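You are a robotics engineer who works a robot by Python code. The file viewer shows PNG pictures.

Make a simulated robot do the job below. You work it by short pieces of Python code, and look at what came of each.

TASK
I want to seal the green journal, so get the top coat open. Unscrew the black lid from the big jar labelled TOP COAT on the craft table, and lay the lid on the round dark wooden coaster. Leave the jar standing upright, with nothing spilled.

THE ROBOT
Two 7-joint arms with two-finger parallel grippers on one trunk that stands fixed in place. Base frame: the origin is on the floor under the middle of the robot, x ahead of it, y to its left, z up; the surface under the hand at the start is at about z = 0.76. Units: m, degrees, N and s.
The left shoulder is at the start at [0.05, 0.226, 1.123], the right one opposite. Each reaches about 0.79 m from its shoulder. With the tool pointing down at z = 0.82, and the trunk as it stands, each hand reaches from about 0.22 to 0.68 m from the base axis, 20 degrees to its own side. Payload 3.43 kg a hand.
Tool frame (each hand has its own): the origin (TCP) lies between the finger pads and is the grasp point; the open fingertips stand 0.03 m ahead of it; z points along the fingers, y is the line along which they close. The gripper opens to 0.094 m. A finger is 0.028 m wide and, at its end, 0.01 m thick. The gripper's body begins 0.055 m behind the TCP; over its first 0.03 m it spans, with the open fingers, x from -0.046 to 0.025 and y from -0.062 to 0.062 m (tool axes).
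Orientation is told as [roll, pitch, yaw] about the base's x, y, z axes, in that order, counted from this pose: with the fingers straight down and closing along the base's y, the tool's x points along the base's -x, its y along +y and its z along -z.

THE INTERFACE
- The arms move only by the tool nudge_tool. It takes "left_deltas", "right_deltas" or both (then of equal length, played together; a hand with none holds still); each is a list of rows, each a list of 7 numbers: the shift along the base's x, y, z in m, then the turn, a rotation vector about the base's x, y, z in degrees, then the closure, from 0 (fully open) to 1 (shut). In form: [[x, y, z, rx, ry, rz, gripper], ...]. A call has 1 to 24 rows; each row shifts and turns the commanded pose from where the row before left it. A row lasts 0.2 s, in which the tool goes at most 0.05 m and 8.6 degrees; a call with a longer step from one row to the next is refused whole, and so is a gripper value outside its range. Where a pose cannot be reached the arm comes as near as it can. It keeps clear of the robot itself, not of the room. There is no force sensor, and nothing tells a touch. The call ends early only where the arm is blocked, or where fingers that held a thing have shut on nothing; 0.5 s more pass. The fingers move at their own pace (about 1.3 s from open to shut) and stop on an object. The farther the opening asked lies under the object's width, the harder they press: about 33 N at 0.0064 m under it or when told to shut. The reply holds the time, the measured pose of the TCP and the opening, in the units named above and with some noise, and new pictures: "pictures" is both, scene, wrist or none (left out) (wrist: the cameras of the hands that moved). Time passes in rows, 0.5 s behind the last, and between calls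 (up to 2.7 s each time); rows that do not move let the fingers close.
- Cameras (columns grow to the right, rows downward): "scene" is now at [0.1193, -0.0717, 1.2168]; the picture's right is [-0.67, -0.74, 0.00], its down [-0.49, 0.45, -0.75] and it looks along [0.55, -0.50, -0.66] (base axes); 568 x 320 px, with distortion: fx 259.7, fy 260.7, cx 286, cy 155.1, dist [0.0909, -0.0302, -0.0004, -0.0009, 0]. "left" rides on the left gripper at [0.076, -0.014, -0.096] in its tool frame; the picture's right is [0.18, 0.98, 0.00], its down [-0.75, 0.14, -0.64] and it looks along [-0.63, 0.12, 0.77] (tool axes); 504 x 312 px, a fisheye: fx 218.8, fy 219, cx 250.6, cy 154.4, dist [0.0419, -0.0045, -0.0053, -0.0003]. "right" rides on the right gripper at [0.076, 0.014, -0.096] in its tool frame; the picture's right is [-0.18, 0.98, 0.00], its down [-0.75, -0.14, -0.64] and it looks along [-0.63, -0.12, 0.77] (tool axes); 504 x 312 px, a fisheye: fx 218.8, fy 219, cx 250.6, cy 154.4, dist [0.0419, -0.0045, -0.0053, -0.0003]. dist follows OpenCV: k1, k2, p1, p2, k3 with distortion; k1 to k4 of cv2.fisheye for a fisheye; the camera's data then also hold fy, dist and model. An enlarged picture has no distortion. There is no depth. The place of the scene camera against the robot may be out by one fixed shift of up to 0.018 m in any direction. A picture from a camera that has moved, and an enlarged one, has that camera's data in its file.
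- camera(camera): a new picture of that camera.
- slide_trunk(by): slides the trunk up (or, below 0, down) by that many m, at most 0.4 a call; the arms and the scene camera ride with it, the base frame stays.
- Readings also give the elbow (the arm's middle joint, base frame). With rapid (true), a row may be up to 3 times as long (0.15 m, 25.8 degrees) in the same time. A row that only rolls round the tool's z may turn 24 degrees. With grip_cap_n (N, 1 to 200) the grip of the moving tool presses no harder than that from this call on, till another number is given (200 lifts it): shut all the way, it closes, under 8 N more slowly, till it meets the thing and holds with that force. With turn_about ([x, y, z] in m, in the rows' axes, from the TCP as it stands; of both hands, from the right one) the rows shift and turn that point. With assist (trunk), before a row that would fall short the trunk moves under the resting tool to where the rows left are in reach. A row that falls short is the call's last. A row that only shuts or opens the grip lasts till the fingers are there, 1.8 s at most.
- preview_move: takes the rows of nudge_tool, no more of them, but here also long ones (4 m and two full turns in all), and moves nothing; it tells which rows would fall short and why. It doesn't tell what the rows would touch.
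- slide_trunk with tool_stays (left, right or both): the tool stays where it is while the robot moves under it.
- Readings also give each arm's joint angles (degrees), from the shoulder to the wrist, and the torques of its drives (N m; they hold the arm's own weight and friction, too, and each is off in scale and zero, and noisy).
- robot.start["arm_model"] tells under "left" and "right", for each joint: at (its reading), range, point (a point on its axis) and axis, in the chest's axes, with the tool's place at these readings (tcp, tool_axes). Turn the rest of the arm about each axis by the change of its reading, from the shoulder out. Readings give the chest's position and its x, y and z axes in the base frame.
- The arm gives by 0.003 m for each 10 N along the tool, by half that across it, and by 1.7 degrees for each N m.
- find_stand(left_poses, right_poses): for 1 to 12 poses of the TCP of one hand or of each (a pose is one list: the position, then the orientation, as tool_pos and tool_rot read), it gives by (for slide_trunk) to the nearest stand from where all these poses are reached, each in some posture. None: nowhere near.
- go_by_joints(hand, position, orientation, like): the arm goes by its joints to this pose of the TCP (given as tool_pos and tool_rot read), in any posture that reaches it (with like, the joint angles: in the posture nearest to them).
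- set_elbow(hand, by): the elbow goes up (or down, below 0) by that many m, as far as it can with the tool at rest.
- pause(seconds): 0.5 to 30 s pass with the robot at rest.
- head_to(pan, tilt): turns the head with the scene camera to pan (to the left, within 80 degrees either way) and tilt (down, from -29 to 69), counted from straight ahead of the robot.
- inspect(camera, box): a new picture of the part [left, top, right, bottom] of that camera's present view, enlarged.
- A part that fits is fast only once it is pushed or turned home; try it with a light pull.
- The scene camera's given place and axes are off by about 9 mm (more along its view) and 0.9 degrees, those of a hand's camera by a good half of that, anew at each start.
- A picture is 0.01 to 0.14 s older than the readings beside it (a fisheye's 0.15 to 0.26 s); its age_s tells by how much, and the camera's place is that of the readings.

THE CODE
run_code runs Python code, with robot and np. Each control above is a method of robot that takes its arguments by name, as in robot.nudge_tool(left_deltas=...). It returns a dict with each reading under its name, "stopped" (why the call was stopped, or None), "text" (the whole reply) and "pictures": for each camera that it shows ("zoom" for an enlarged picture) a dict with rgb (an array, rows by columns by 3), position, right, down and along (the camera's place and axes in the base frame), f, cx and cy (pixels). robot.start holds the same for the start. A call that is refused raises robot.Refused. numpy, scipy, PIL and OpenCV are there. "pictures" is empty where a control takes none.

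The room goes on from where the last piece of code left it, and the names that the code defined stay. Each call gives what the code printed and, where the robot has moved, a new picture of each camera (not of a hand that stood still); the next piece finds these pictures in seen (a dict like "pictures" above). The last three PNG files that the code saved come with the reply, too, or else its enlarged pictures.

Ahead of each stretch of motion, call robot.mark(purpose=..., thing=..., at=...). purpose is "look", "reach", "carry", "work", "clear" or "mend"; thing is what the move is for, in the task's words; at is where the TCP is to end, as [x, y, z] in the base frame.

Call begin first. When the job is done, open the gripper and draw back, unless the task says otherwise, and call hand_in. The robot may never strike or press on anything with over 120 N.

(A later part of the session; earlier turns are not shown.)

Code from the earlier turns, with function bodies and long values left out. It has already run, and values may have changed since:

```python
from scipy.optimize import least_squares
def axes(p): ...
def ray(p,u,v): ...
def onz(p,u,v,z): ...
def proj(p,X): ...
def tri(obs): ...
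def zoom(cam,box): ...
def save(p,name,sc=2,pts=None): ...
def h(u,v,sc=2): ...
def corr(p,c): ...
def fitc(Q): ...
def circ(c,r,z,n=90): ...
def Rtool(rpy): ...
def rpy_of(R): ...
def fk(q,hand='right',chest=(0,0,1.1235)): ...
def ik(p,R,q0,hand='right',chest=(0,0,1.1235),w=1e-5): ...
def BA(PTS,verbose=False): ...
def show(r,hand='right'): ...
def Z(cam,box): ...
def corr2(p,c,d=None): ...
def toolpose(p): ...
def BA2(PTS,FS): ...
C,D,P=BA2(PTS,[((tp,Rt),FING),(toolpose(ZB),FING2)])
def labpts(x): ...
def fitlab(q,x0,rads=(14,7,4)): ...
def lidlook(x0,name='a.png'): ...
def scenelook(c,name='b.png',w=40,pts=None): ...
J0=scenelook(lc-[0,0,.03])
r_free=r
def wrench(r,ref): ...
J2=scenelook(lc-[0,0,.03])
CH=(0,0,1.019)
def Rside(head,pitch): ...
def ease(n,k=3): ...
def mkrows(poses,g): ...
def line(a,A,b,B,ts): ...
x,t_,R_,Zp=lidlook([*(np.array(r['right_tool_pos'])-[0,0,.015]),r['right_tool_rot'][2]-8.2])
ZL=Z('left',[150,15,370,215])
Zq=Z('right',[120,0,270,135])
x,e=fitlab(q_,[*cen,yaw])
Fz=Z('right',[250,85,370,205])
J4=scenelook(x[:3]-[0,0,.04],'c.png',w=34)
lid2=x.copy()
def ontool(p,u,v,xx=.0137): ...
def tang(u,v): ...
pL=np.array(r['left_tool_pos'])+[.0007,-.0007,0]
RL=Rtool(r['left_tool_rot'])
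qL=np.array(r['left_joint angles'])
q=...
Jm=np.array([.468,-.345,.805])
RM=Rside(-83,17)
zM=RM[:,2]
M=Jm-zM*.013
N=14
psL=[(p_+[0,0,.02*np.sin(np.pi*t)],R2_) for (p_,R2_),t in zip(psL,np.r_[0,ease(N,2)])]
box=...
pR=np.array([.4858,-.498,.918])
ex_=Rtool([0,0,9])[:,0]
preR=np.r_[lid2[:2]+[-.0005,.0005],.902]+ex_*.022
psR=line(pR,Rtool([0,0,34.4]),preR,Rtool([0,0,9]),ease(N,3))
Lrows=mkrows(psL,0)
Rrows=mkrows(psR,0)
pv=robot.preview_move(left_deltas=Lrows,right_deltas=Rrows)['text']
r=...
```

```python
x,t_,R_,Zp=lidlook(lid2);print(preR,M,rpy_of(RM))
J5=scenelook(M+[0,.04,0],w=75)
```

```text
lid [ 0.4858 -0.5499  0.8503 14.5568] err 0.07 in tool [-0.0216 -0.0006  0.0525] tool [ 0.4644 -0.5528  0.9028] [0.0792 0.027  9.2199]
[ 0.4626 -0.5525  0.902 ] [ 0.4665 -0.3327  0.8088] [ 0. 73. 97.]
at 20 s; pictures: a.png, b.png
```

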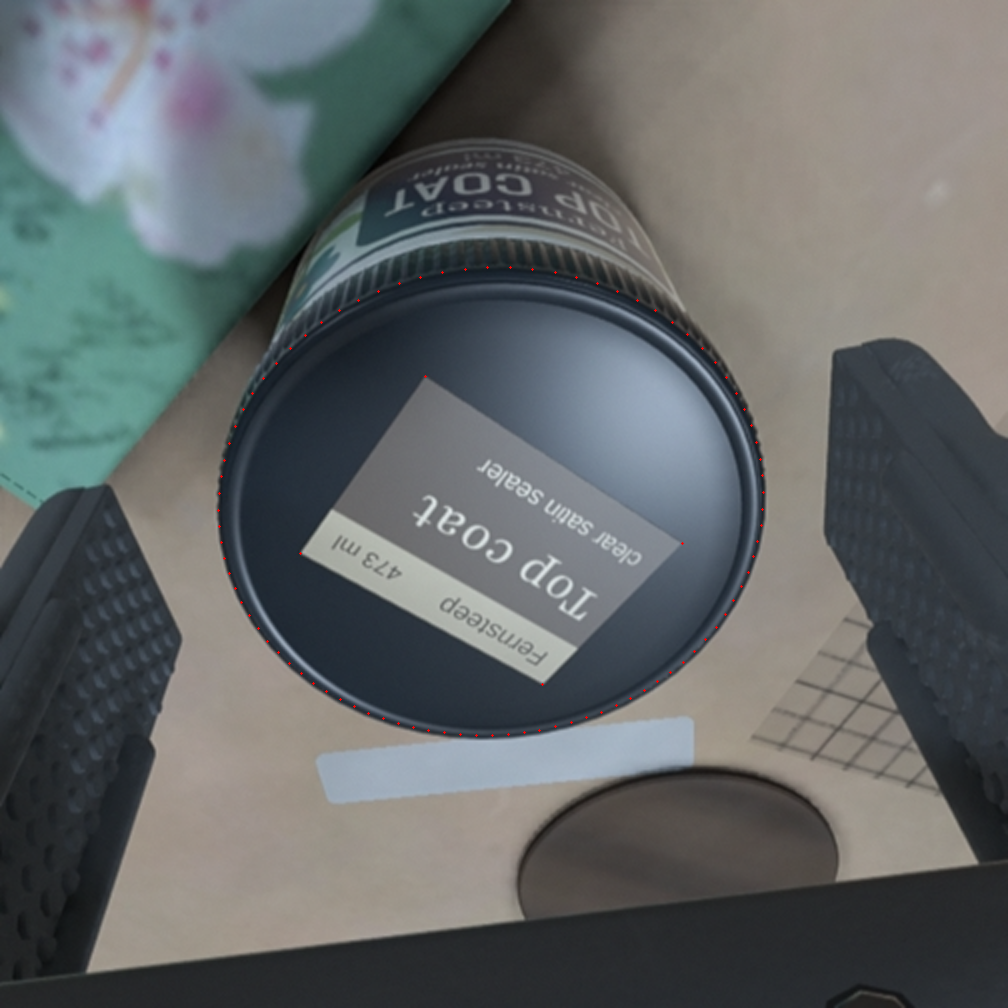

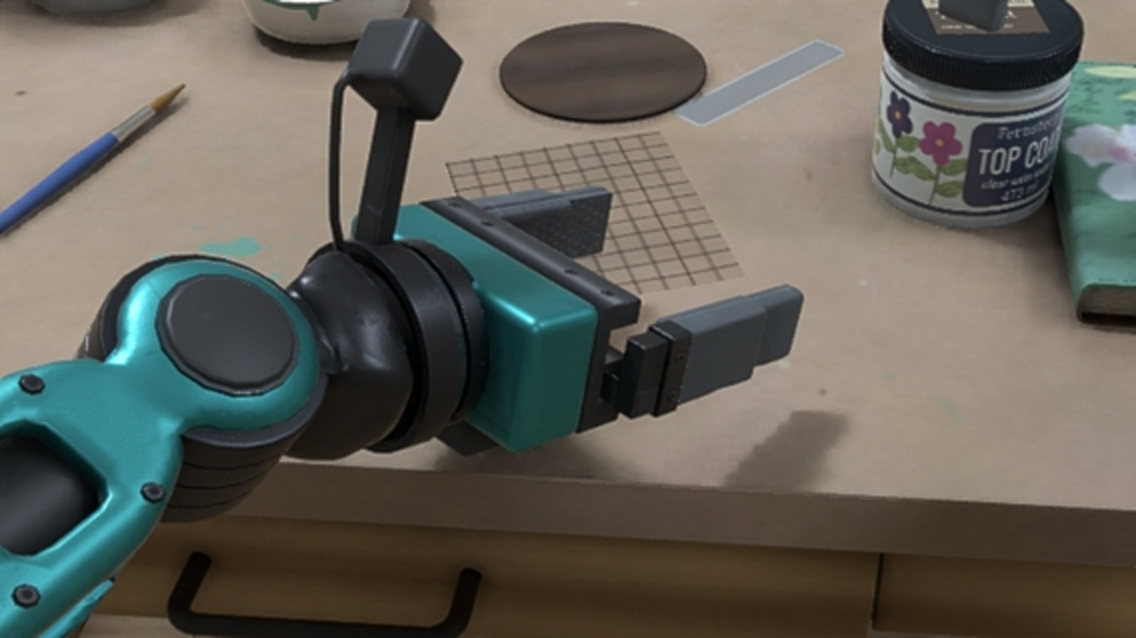

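```python
lid2=x.copy();dxy=(x[:3]-t_)[:2]+[-.0003,0]
dzs=[-.011,-.012,-.008,-.006,-.004,-.0015,-.001]
rows=[[*(dxy*f),dz,0,0,0,0] for f,dz in zip([0,0,0,.18,.32,.32,.18],dzs)]+[[0,0,0,0,0,0,0],[0,0,0,0,0,0,1]]
r=robot.nudge_tool(right_deltas=rows);show(r)
cmdR=preR+np.r_[dxy,sum(dzs)];print(cmdR,wrench(r,r_free))
```

```text
t 22.2 stopped None pos [0.4838, -0.5496, 0.8606] rot [0.2, 0.0, 9.3] open 0.0917 
 q [82.9, 64.5, -70.9, 57.9, -99.3, 99.0, 162.9] 
 tau [11.37, 1.14, 4.92, 0.79, -0.02, 0.05, 0.05] elbow [0.1987, -0.4933, 1.0075] chest [-0.0005, -0.0002, 1.0188]
[ 0.4836 -0.5495  0.8585] (array([-2.56, -0.61,  0.94,  0.21]), array([-7.85,  2.8 , -0.78, -0.51, -1.42,  0.05]))
at 22 s; pictures: scene, right
```

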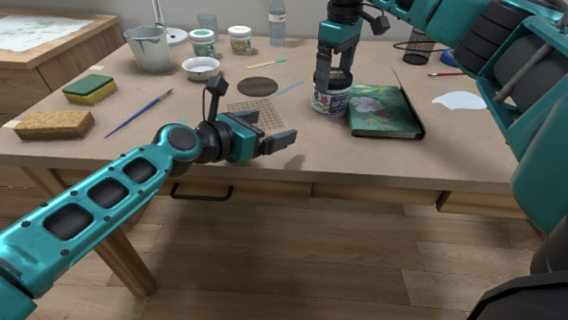

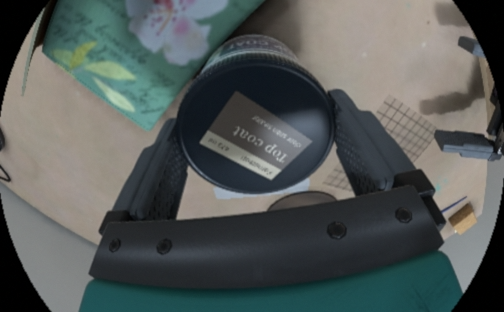

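```python
x,t_,R_,Zp=lidlook(lid2)
J6=scenelook(x[:3]-[0,0,.03],w=34)
```

```text
lid [ 0.4842 -0.55    0.8502 13.8729] err 0.02 in tool [-0.0015 -0.0002  0.0103] tool [ 0.4827 -0.5501  0.8605] [0.1381 0.0313 9.2243]
at 22 s; pictures: a.png, b.png
```

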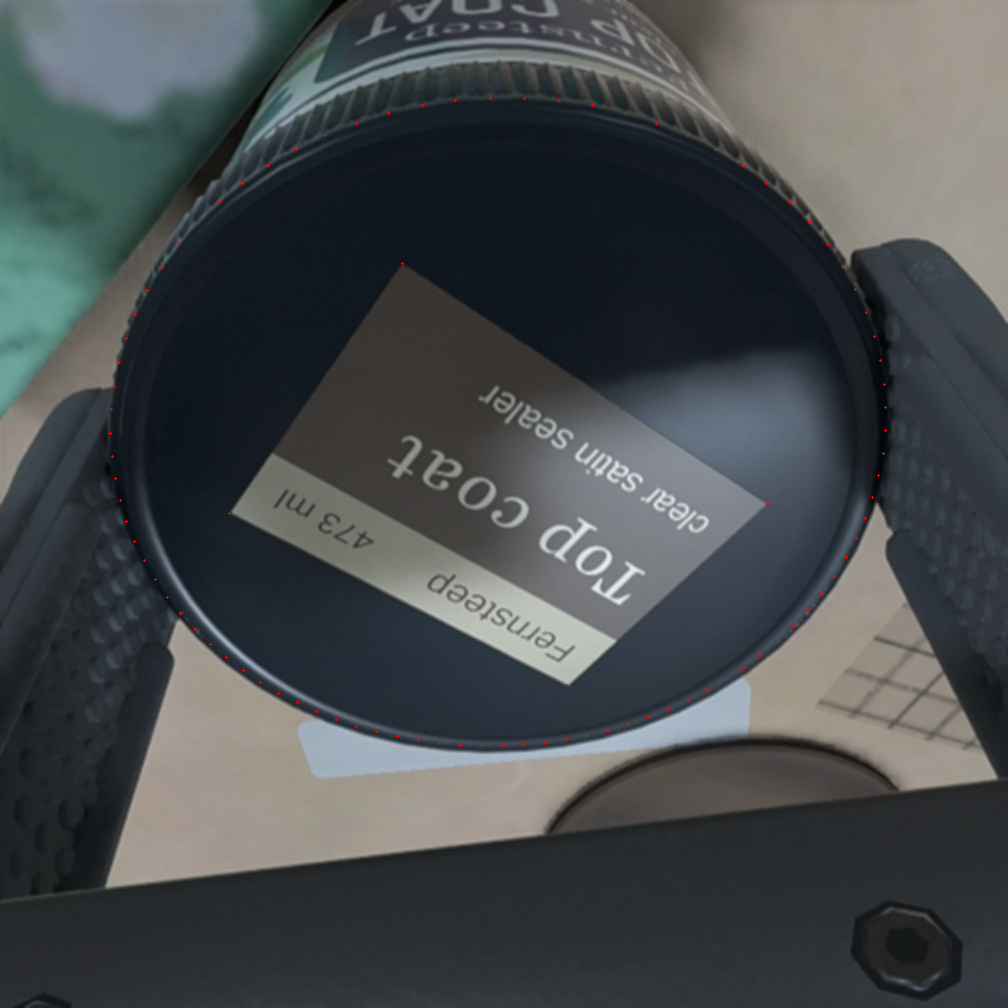

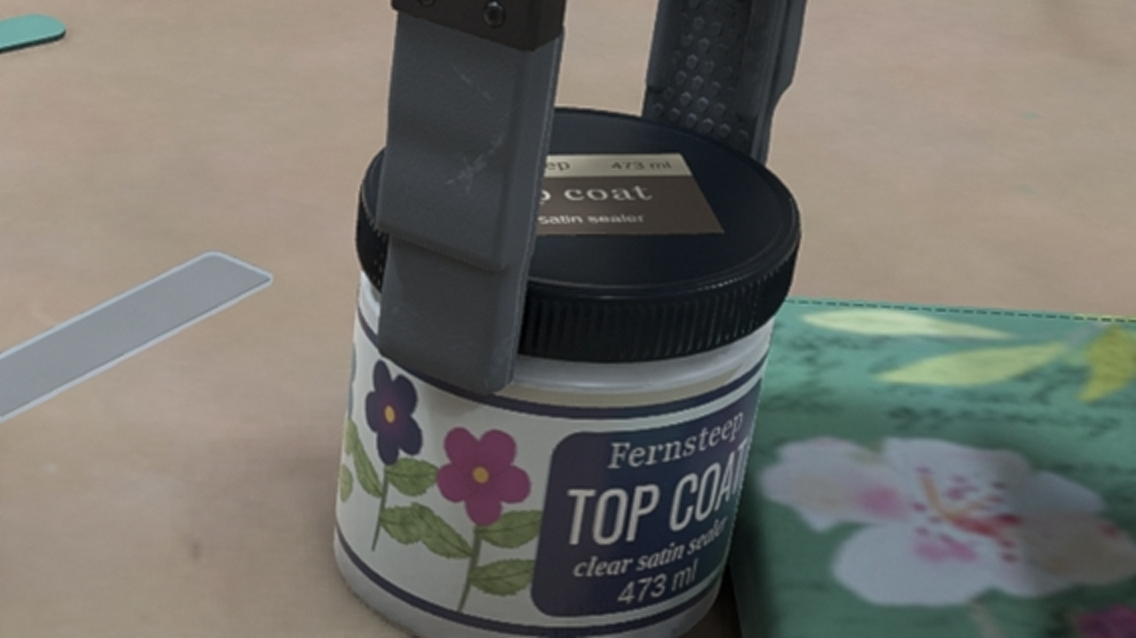

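```python
lid3=x.copy();gripR=cmdR.copy()
robot.mark(purpose='carry',thing='TOP COAT jar',at=[float(Jm[0]),float(Jm[1]),.869])
rows=[[0,0,.003,0,0,0,1],[.001,.001,.004,0,0,0,1],[.001,.002,.003,0,0,1,1],[0,.003,.002,0,0,1,1]]
r=robot.nudge_tool(right_deltas=rows);show(r);cmdR=cmdR+np.array(rows)[:,:3].sum(0);yawR=11;print(cmdR,wrench(r,r_free))
x,t_,R_,Zp=lidlook(lid3+[.002,.006,.008,2])
ZL=Z('left',[215,0,325,75]);save(ZL,'b.png')
```

```text
t 23.4 stopped None pos [0.4882, -0.5438, 0.8698] rot [0.2, 0.2, 11.3] open 0.0917 
 q [84.2, 63.5, -70.7, 57.8, -99.7, 100.6, 161.7] 
 tau [12.99, 1.22, 5.89, 1.09, -0.01, 0.11, 0.07] elbow [0.204, -0.4899, 1.0072] chest [-0.0003, -0.0004, 1.0188]
[ 0.4856 -0.5435  0.8705] (array([-2.8 , -0.39,  4.71,  0.22]), array([-8.46,  3.24,  2.84, -0.56, -1.49,  0.03]))
lid [ 0.4896 -0.5434  0.8588 15.8612] err 0.03 in tool [-0.0015 -0.0002  0.0103] tool [ 0.488  -0.5436  0.8692] [ 0.1688  0.1843 11.1886]
at 23 s; pictures: scene, right, a.png, b.png
```

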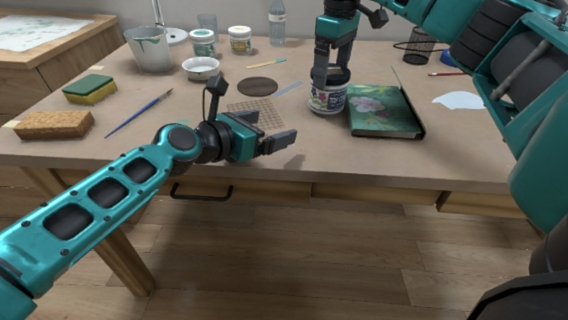

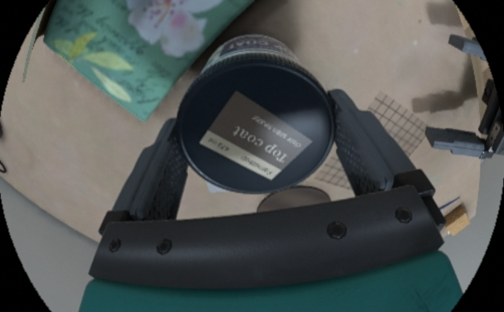

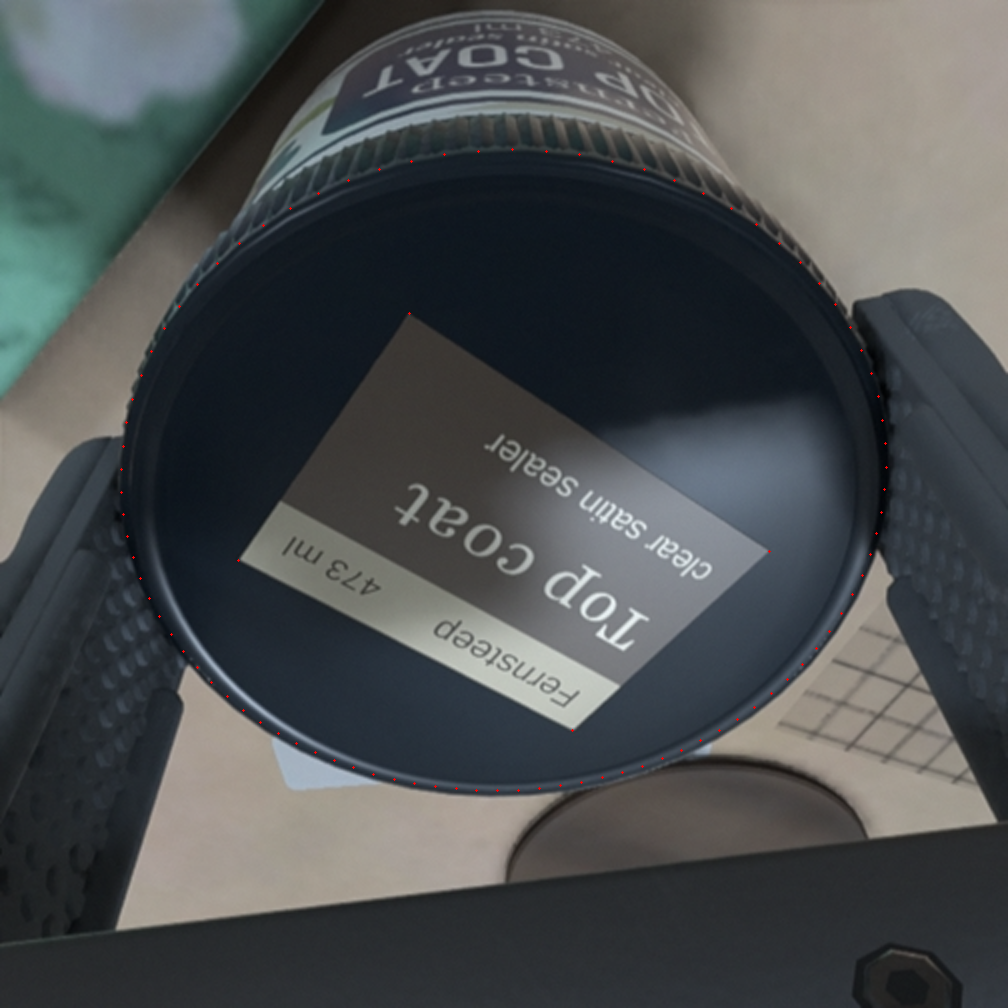

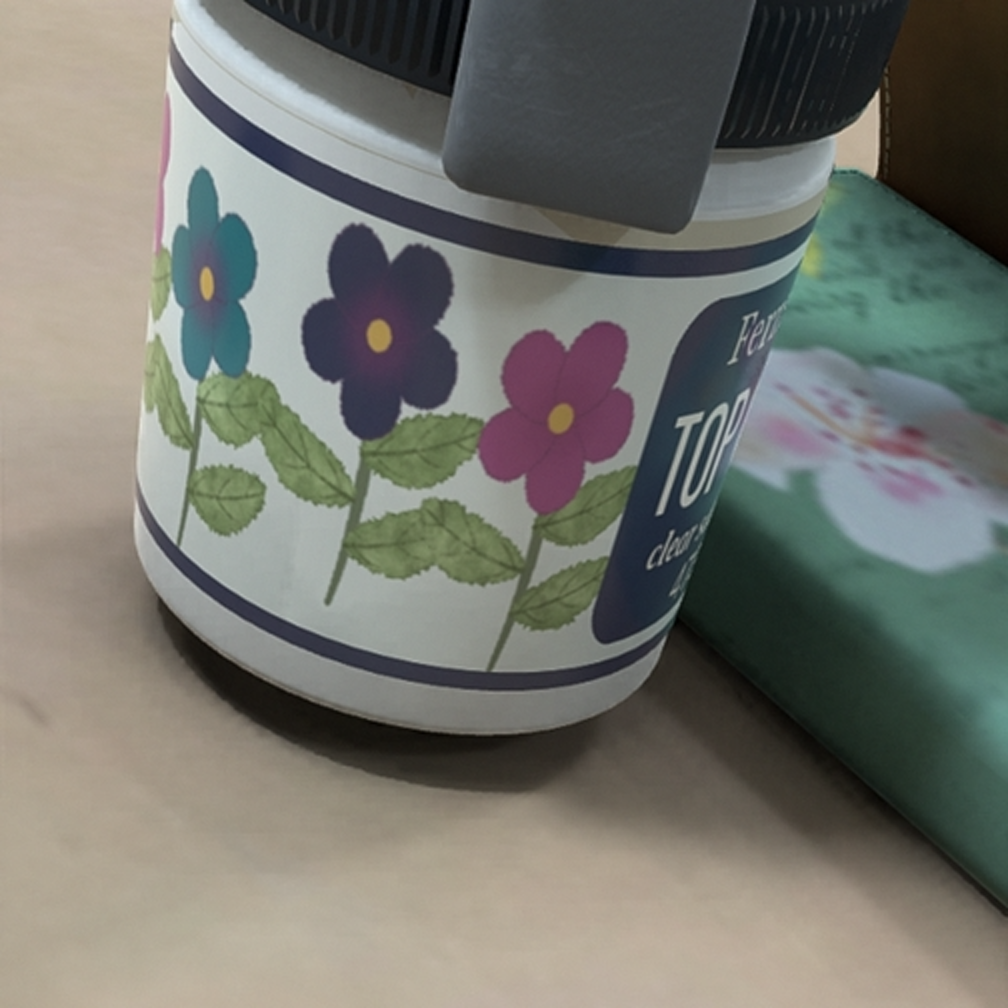

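```python
zh=np.r_[zM[:2]/np.linalg.norm(zM[:2]),0]
pre=np.r_[M[:2],cmdR[2]]+zh*.055+Rtool([0,0,55])[:,0]*.0015-[.001,0,0]
ps=line(cmdR,Rtool([0,0,yawR]),pre,Rtool([0,0,55]),ease(10,3));rows=mkrows(ps,1)
pv=robot.preview_move(right_deltas=rows+[[*(-zh*.042),0,0,0,1],[0,0,0,0,0,35,1],[0,0,0,0,0,35,1]])['text'];print(pv)
if 'every row' in pv:
    r=robot.nudge_tool(right_deltas=rows);show(r);show(r,'left');cmdR=pre;yawR=55
```

```text
every row is in reach
t 26.0 stopped None pos [0.4722, -0.3894, 0.869] rot [0.1, 0.0, 55.2] open 0.0917 
 q [80.6, 63.4, -69.5, 88.9, -94.4, 102.1, 149.3] 
 tau [13.02, 0.94, 7.09, 0.18, -0.01, 0.18, 0.08] elbow [0.2001, -0.4902, 1.0023] chest [-0.0003, -0.0003, 1.0188]
t 26.0 stopped None pos [0.4665, -0.3308, 0.8091] rot [1.0, 72.9, 98.2] open 0.094 
 q [63.7, -19.4, -80.2, 45.9, 113.4, -22.1, 122.8] 
 tau [13.15, -5.22, 3.84, 3.49, 0.45, 0.45, -0.12] elbow [0.3016, 0.104, 0.8984] chest [-0.0003, -0.0003, 1.0188]
at 26 s; pictures: scene, right
```

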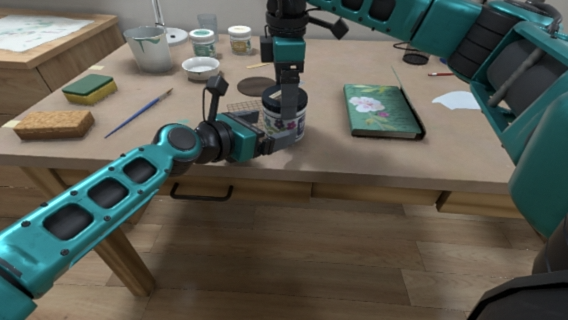

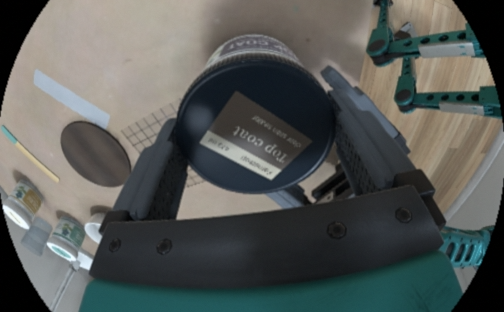

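```python
x,t_,R_,Zp=lidlook(np.r_[np.array(r['right_tool_pos'])+Rtool(r['right_tool_rot'])@[-.0015,0,.0103],r['right_tool_rot'][2]+4.65])
ZL=Z('left',[145,10,375,215]);save(corr(ZL,C),'c.png',2,np.r_[circ(x,.0465,x[2]-.016),circ(x,.045,x[2]-.028),circ(x,.045,x[2]-.08)])
J3=scenelook(x[:3]+[0,.02,-.03],w=55)
```

```text
lid [ 0.4736 -0.3867  0.8614 59.6706] err 0.02 in tool [-0.0015 -0.0001  0.0102] tool [ 0.4727 -0.3879  0.8716] [ 0.2673  0.1374 54.9394]
at 26 s; pictures: a.png, c.png, b.png
```

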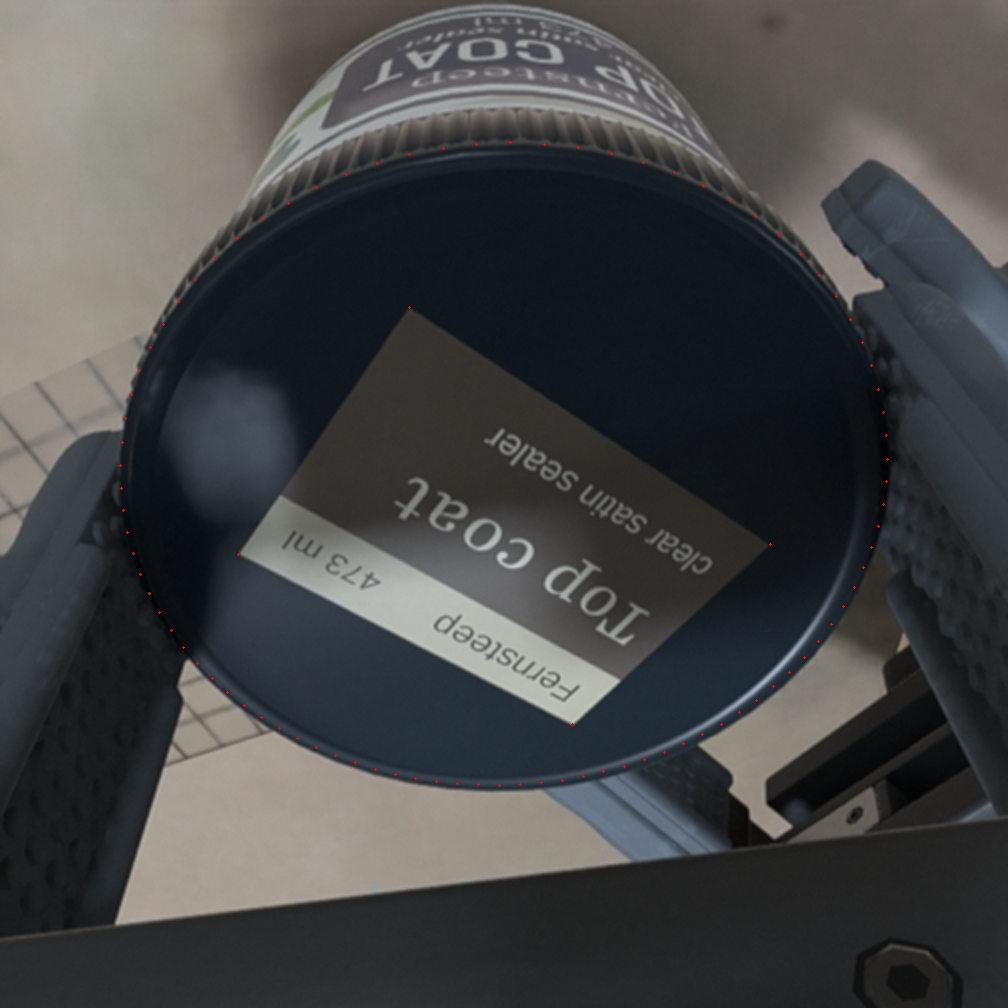

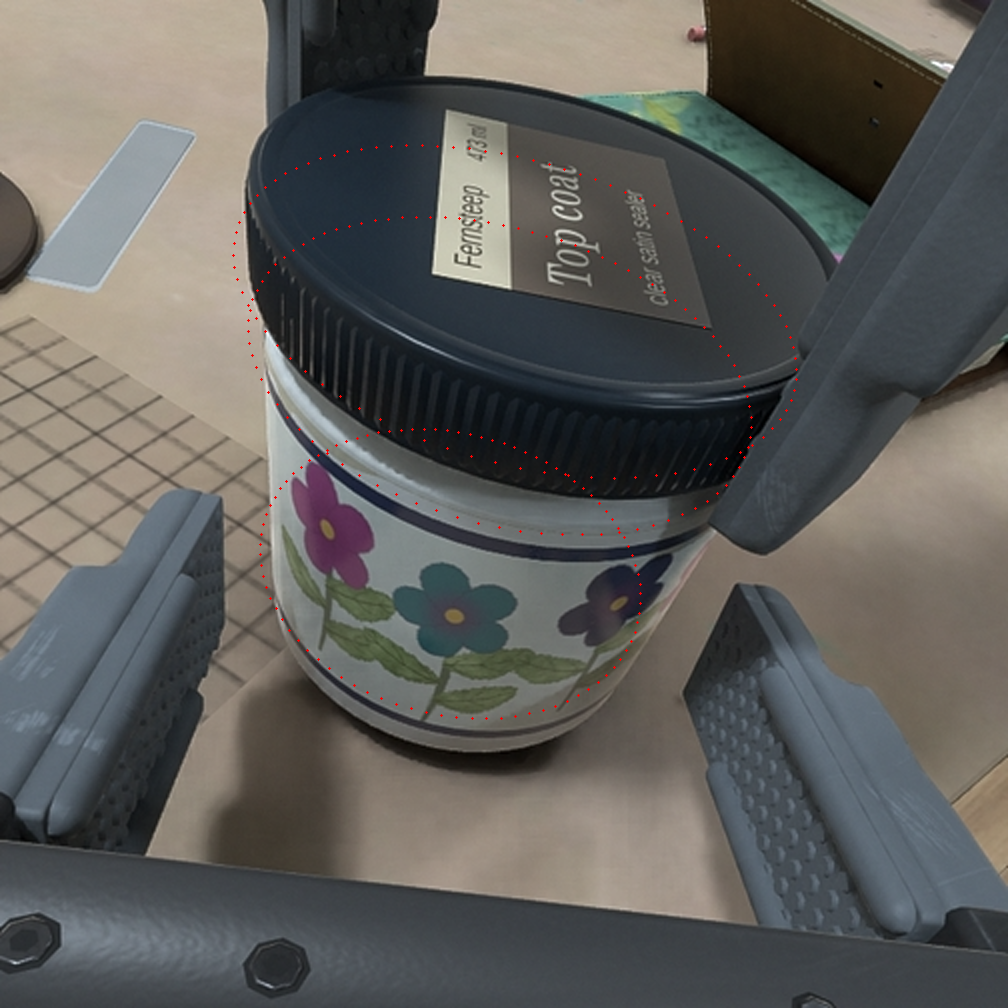

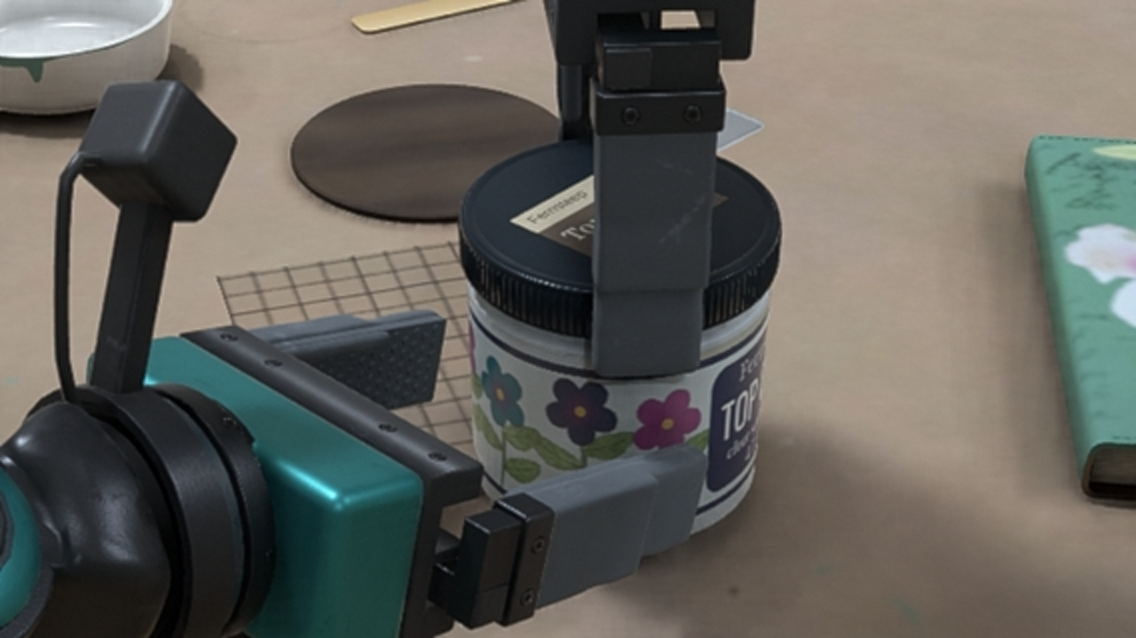

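```python
lid4=x.copy()
obsF=[((1,-1),(222,497)),((-1,-1),(226,622)),((1,1),(739,583)),((-1,1),(682,692))]
obsL=[(432,274),(445,109),(665,159),(712,327)]
def res(v):
    q=corr2(ZL,C,v[:6]);o=list(v[:6]/np.array([.004]*3+[.007]*3))
    for (a,b),uv in obsF: o+=list(proj(q,M+RM@[a*.0137,b*.0477,.0297])[0]-h(*uv))
    for Pp,uv in zip(labpts(v[6:]),obsL): o+=list(proj(q,Pp)[0]-h(*uv))
    for n,uv in (('g4',(33,314)),('t1',(199,130)),('t2',(141,119))): o+=list((proj(q,P[n])[0]-h(*uv))/2)
    return o
o=least_squares(res,np.r_[np.zeros(6),lid4],x_scale=[.001]*9+[1]);print(o.x,o.cost)
rel=o.x[6:9]-M;print('lateral',rel@RM[:,1],'ahead',rel@zh,'by readings',(lid4[:3]-M)@RM[:,1],(lid4[:3]-M)@zh)
```

```text
[ 0.0007 -0.004   0.0012 -0.0012 -0.0117 -0.0022  0.4726 -0.3907  0.858
 60.3409] 7.708142495589074
lateral 0.0010050914181469809 ahead 0.05831952327446808 by readings -0.0005051481708068168 0.0545240170354345
at 26 s; pictures: none, as the robot has not moved
```

```python
tgt=cmdR-zh*.0435-RM[:,1]*.0006
rows=mkrows(line(cmdR,Rtool([0,0,55]),tgt,Rtool([0,0,55]),ease(5,2)),1)
r=robot.nudge_tool(right_deltas=rows,pictures='none');show(r);cmdR=tgt;r_in=r
if r['stopped'] is None:
    robot.mark(purpose='reach',thing='TOP COAT jar',at=M.tolist())
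    r=robot.nudge_tool(left_deltas=[[0,0,0,0,0,0,1]]);show(r);show(r,'left')
ZL=Z('left',[125,0,395,225]);save(ZL,'a.png')
J3=scenelook(M+[0,0,.02],w=55)
```

```text
t 27.5 stopped None pos [0.4666, -0.3437, 0.8696] rot [0.1, 0.0, 55.0] open 0.0917 
 q [81.7, 60.9, -71.3, 94.3, -93.1, 101.8, 157.4] 
 tau [12.44, 0.83, 6.92, -0.22, -0.07, 0.07, 0.04] elbow [0.2132, -0.4829, 0.9976] chest [-0.0003, -0.0003, 1.0187]
t 28.6 stopped None pos [0.4668, -0.3442, 0.8695] rot [0.0, 0.0, 55.0] open 0.0917 
 q [81.7, 61.0, -71.3, 94.3, -93.1, 101.7, 157.4] 
 tau [12.53, 0.3, 6.74, 0.16, 0.16, 0.32, 0.02] elbow [0.2132, -0.4829, 0.9976] chest [-0.0003, -0.0003, 1.0187]
t 28.6 stopped None pos [0.4662, -0.3313, 0.8087] rot [1.2, 73.0, 98.1] open 0.0883 
 q [63.6, -19.6, -80.1, 45.7, 113.3, -22.2, 122.7] 
 tau [13.62, -4.47, 4.29, 3.24, 0.46, 0.64, -0.05] elbow [0.3023, 0.1044, 0.8944] chest [-0.0003, -0.0003, 1.0187]
at 29 s; pictures: scene, right, left, a.png, b.png
```

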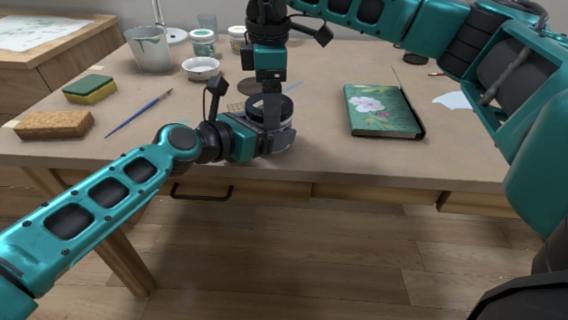

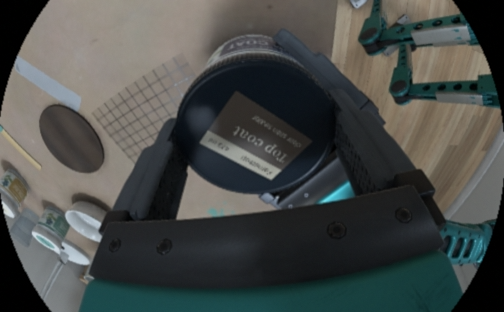

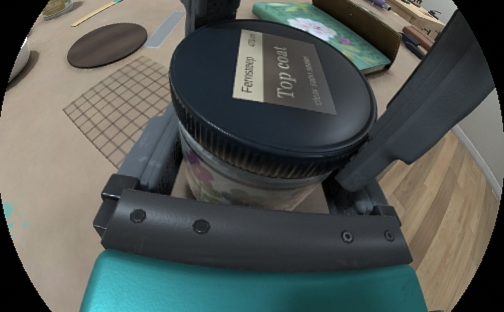

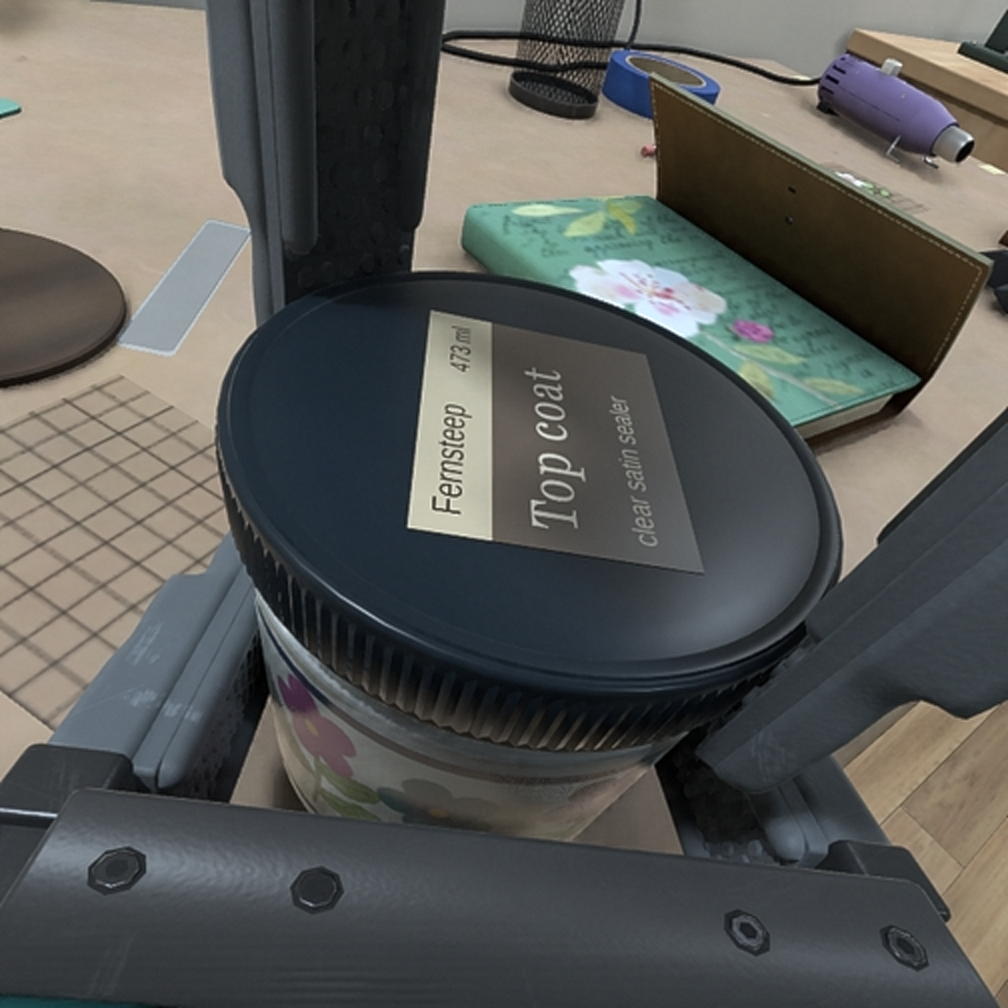

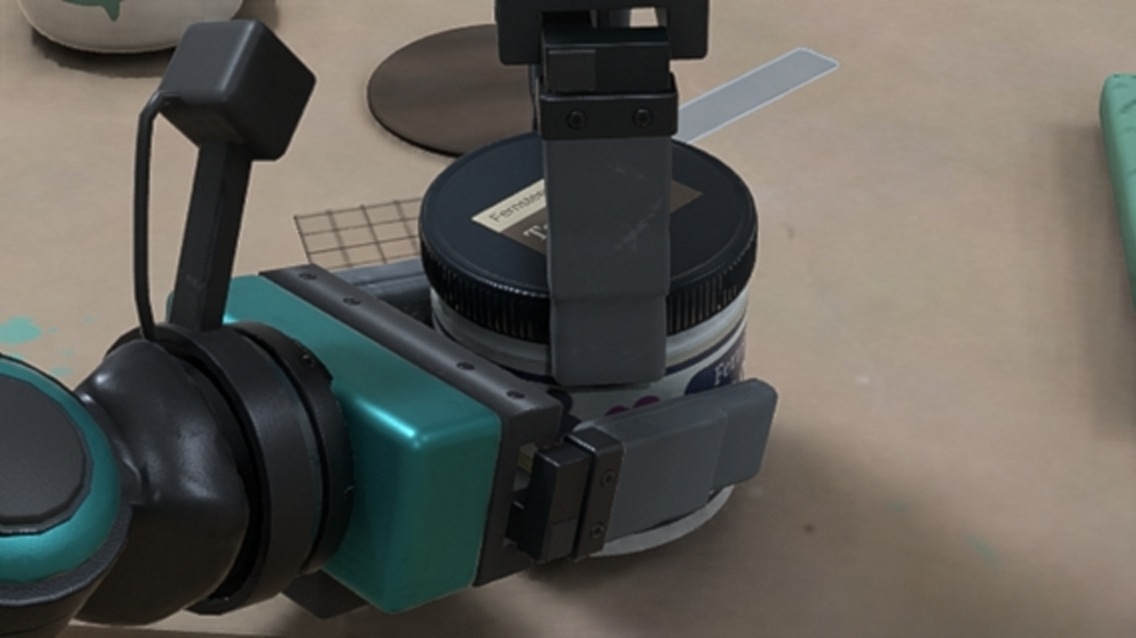

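```python
r_hold=r
axis=cmdR-Rtool([0,0,yawR])[:,0]*.0015
def turnrows(degs,dz=0,g=1,ecc=.0015):
    global cmdR,yawR
    ax=cmdR-Rtool([0,0,yawR])[:,0]*ecc;ys=yawR+np.r_[0,np.cumsum(degs)]
    ps=[(ax+Rtool([0,0,y])[:,0]*ecc+[0,0,dz*(y-yawR)/sum(degs)],Rtool([0,0,y])) for y in ys]
    cmdR=ps[-1][0];yawR=ys[-1];return mkrows(ps,g)
robot.mark(purpose='work',thing='black lid of the TOP COAT jar',at=cmdR.tolist())
r=robot.nudge_tool(right_deltas=turnrows([3,4,5,6,7,7],dz=.0003));show(r);show(r,'left');print(wrench(r,r_hold))
ZL=Z('left',[125,0,395,225]);save(ZL,'a.png')
J3=scenelook(M+[0,0,.02],w=55)
```

```text
t 30.2 stopped None pos [0.4679, -0.3448, 0.87] rot [0.2, 0.0, 87.0] open 0.0917 
 q [81.6, 60.8, -71.0, 93.9, -93.2, 102.0, 125.0] 
 tau [12.2, 0.49, 6.86, 0.08, 0.36, 0.41, -0.07] elbow [0.2139, -0.4838, 0.9998] chest [-0.0003, -0.0003, 1.0187]
t 30.2 stopped None pos [0.4661, -0.3309, 0.8089] rot [0.0, 72.9, 97.5] open 0.0879 
 q [63.9, -19.3, -80.8, 46.4, 112.9, -21.5, 123.8] 
 tau [14.2, -5.66, 4.95, 3.13, 0.46, 0.68, -0.12] elbow [0.3037, 0.1081, 0.8959] chest [-0.0003, -0.0003, 1.0187]
(array([-0.68, -0.12, -0.13, -0.03]), array([-0.45, -0.67, -0.18,  0.32,  0.07,  0.09]))
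at 30 s; pictures: scene, right, a.png, b.png
```

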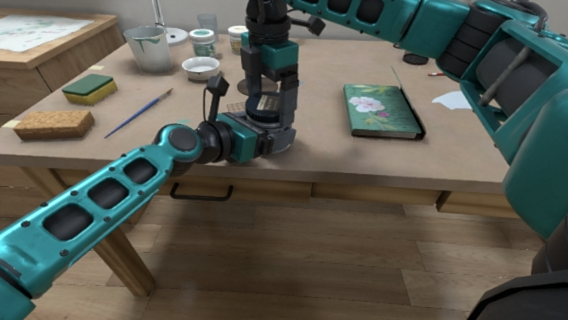

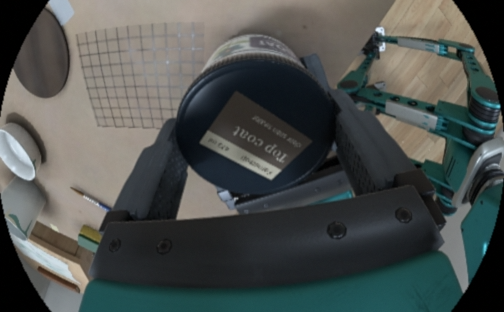

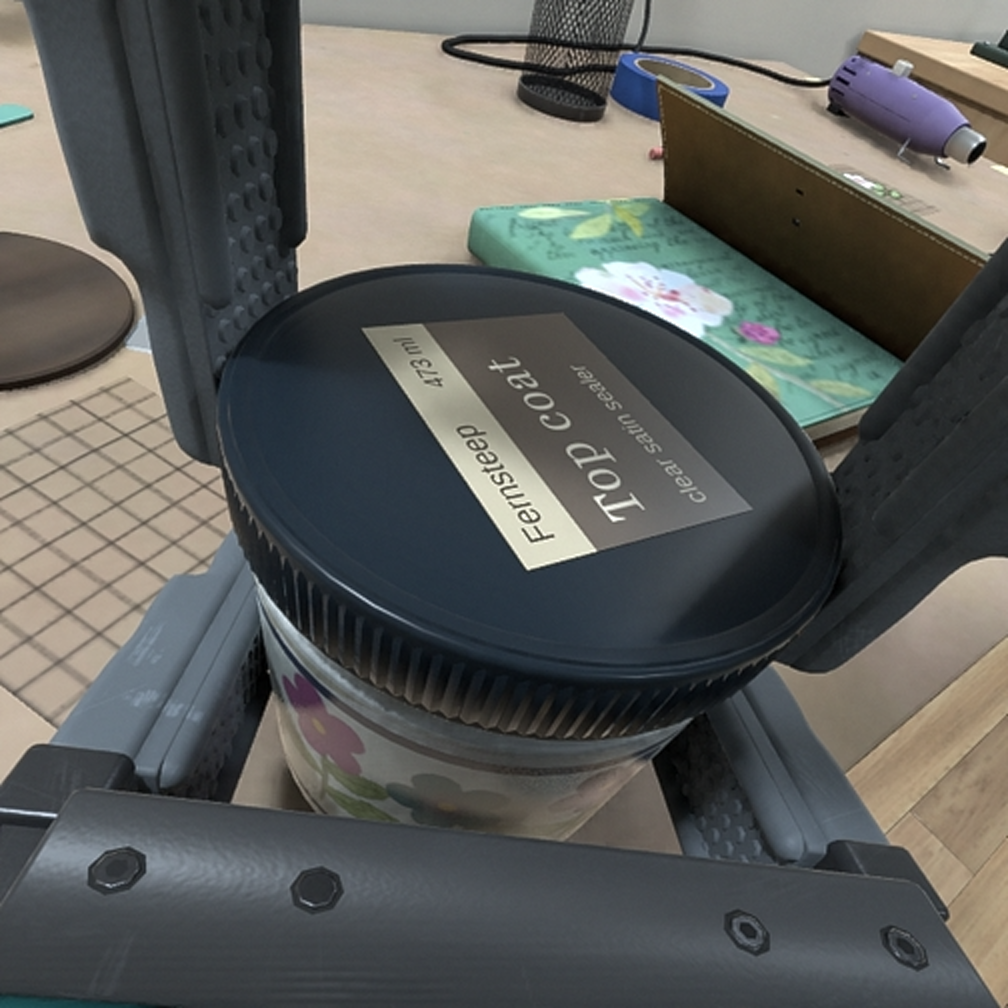

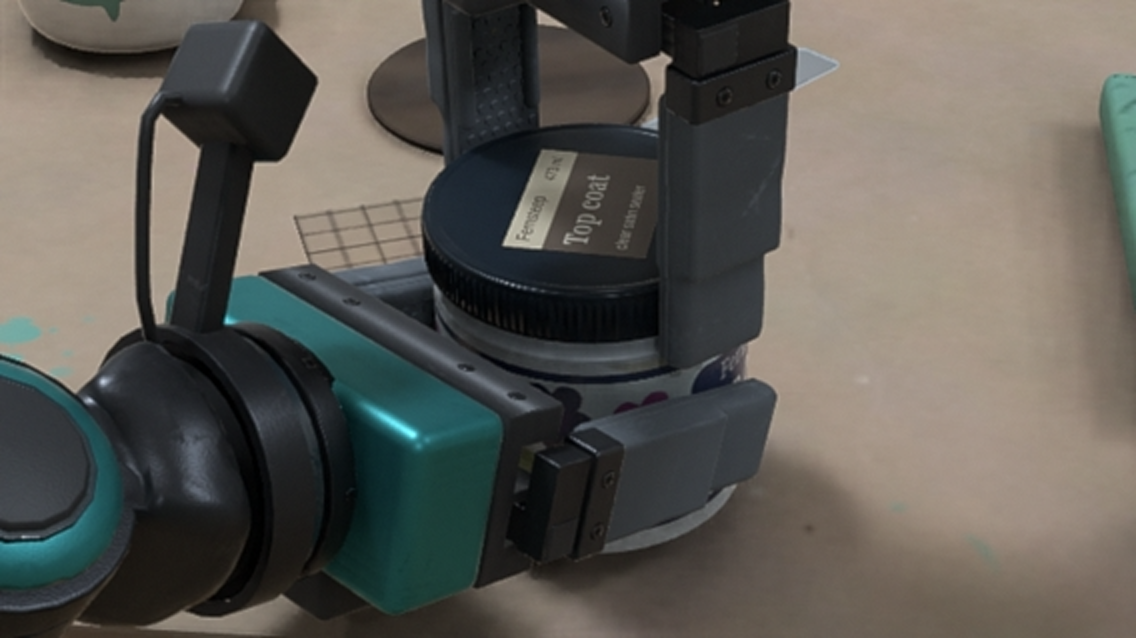

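```python
Lend=M-zM*.15+[0,0,.04]
ts=ease(8,3);ps=[(M-zM*.15*t+np.array([0,0,.04])*max(0,(t-.3)/.7)**1.5,RM) for t in np.r_[0,ts]]
Lrows=[[0]*7]+mkrows(ps,0)
home=np.array([.491,-.546]);yawH=13
hp=np.r_[home,gripR[2]+.001]+Rtool([0,0,yawH])[:,0]*.0015
ts=np.r_[0,ease(13,3),1,1];zs=np.r_[np.full(12,cmdR[2]),np.linspace(cmdR[2],hp[2],5)[1:]]
psR=[(np.r_[cmdR[:2]+(hp[:2]-cmdR[:2])*t,z],Rtool([0,0,yawR+(yawH-yawR)*t])) for t,z in zip(ts,zs)]
Rrows=mkrows(psR,1)
p1=robot.preview_move(left_deltas=Lrows)['text'];p2=robot.preview_move(right_deltas=Rrows+[[0,0,0,0,0,108,1]]*3)['text'];print(p1,p2)
if 'every row' in p1 and 'every row' in p2:
    robot.mark(purpose='clear',thing='TOP COAT jar',at=Lend.tolist())
    r=robot.nudge_tool(left_deltas=Lrows,pictures='none');show(r,'left');show(r)
    x,t_,R_,Zp=lidlook(np.r_[np.array(r['right_tool_pos'])+Rtool(r['right_tool_rot'])@[-.0015,0,.0103],r['right_tool_rot'][2]+4.65])
    if r['stopped'] is None and r['right_opening']>.089:
        robot.mark(purpose='carry',thing='TOP COAT jar',at=hp.tolist())
        r=robot.nudge_tool(right_deltas=Rrows);show(r);cmdR=hp;yawR=yawH;print(wrench(r,r_free))
```

```text
every row is in reach every row is in reach
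t 32.7 stopped None pos [0.4479, -0.1895, 0.8937] rot [0.1, 72.9, 97.5] open 0.0939 
 q [86.7, 12.5, -98.3, 91.1, 108.8, -8.9, 157.0] 
 tau [13.92, -1.79, 7.15, 0.36, 0.17, 0.71, -0.17] elbow [0.3501, 0.272, 0.9973] chest [-0.0003, -0.0003, 1.0182]
t 32.7 stopped None pos [0.4667, -0.3453, 0.8703] rot [0.0, 0.1, 87.1] open 0.0917 
 q [81.8, 60.9, -70.9, 94.2, -93.3, 102.1, 125.1] 
 tau [12.39, 0.75, 7.09, 0.32, -0.13, -0.01, 0.03] elbow [0.2128, -0.4828, 0.9969] chest [-0.0003, -0.0003, 1.0182]
lid [ 0.4677 -0.3438  0.8625 91.8915] err 0.07 in tool [-0.0015 -0.0002  0.0103] tool [ 0.4674 -0.3452  0.8727] [-0.0774  0.1133 87.0686]
t 35.9 stopped None pos [0.4896, -0.5468, 0.8606] rot [0.2, -0.2, 13.3] open 0.0917 
 q [84.0, 63.3, -72.3, 56.8, -99.0, 98.7, 159.2] 
 tau [12.34, 0.55, 4.51, 0.61, -0.08, 0.11, -0.02] elbow [0.2023, -0.4854, 1.0083] chest [-0.0005, -0.0002, 1.0182]
(array([-1.57, -0.7 ,  1.71,  0.27]), array([-2.7 ,  0.41,  1.69, -0.36, -0.2 ,  0.14]))
at 36 s; pictures: scene, right, left, a.png
```

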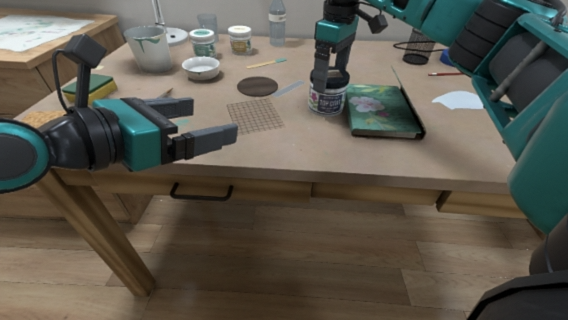

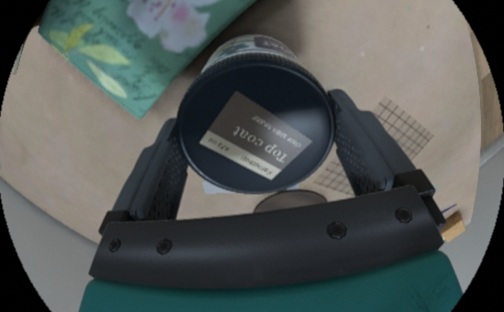

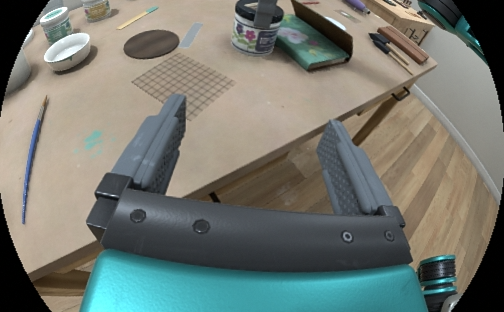

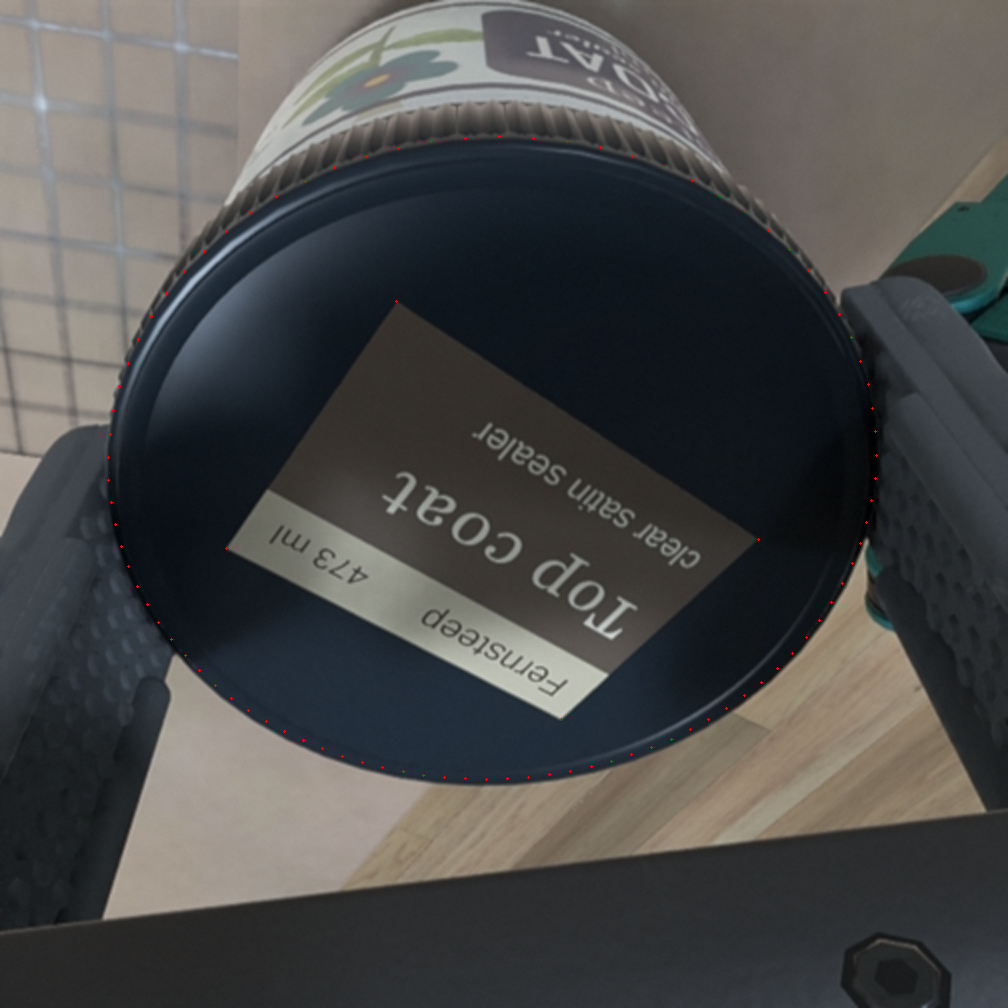

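```python
def lidnow(r): return lidlook(np.r_[np.array(r['right_tool_pos'])+Rtool(r['right_tool_rot'])@[-.0015,0,.0103],r['right_tool_rot'][2]+4.65])
x,t_,R_,Zp=lidnow(r)
K0=Z('scene',[300,62,362,122]);save(K0,'b.png')
WL=robot.camera(camera='left')['pictures']['left'];WL['cam']='left';u,v=proj(corr(WL,C),np.r_[home,.82])[0];print(u,v)
boxL=[u-32,max(0,v-32),u+32,max(0,v-32)+64]
KL0=Z('left',boxL);save(KL0,'c.png')
```

```text
lid [ 0.4933 -0.5455  0.8514 17.6764] err 0.23 in tool [-0.0014 -0.0001  0.0102] tool [ 0.4918 -0.5458  0.8616] [ 0.1244 -0.1944 13.05  ]
256.36428237721935 19.531348019682383
at 36 s; pictures: a.png, b.png, c.png
```

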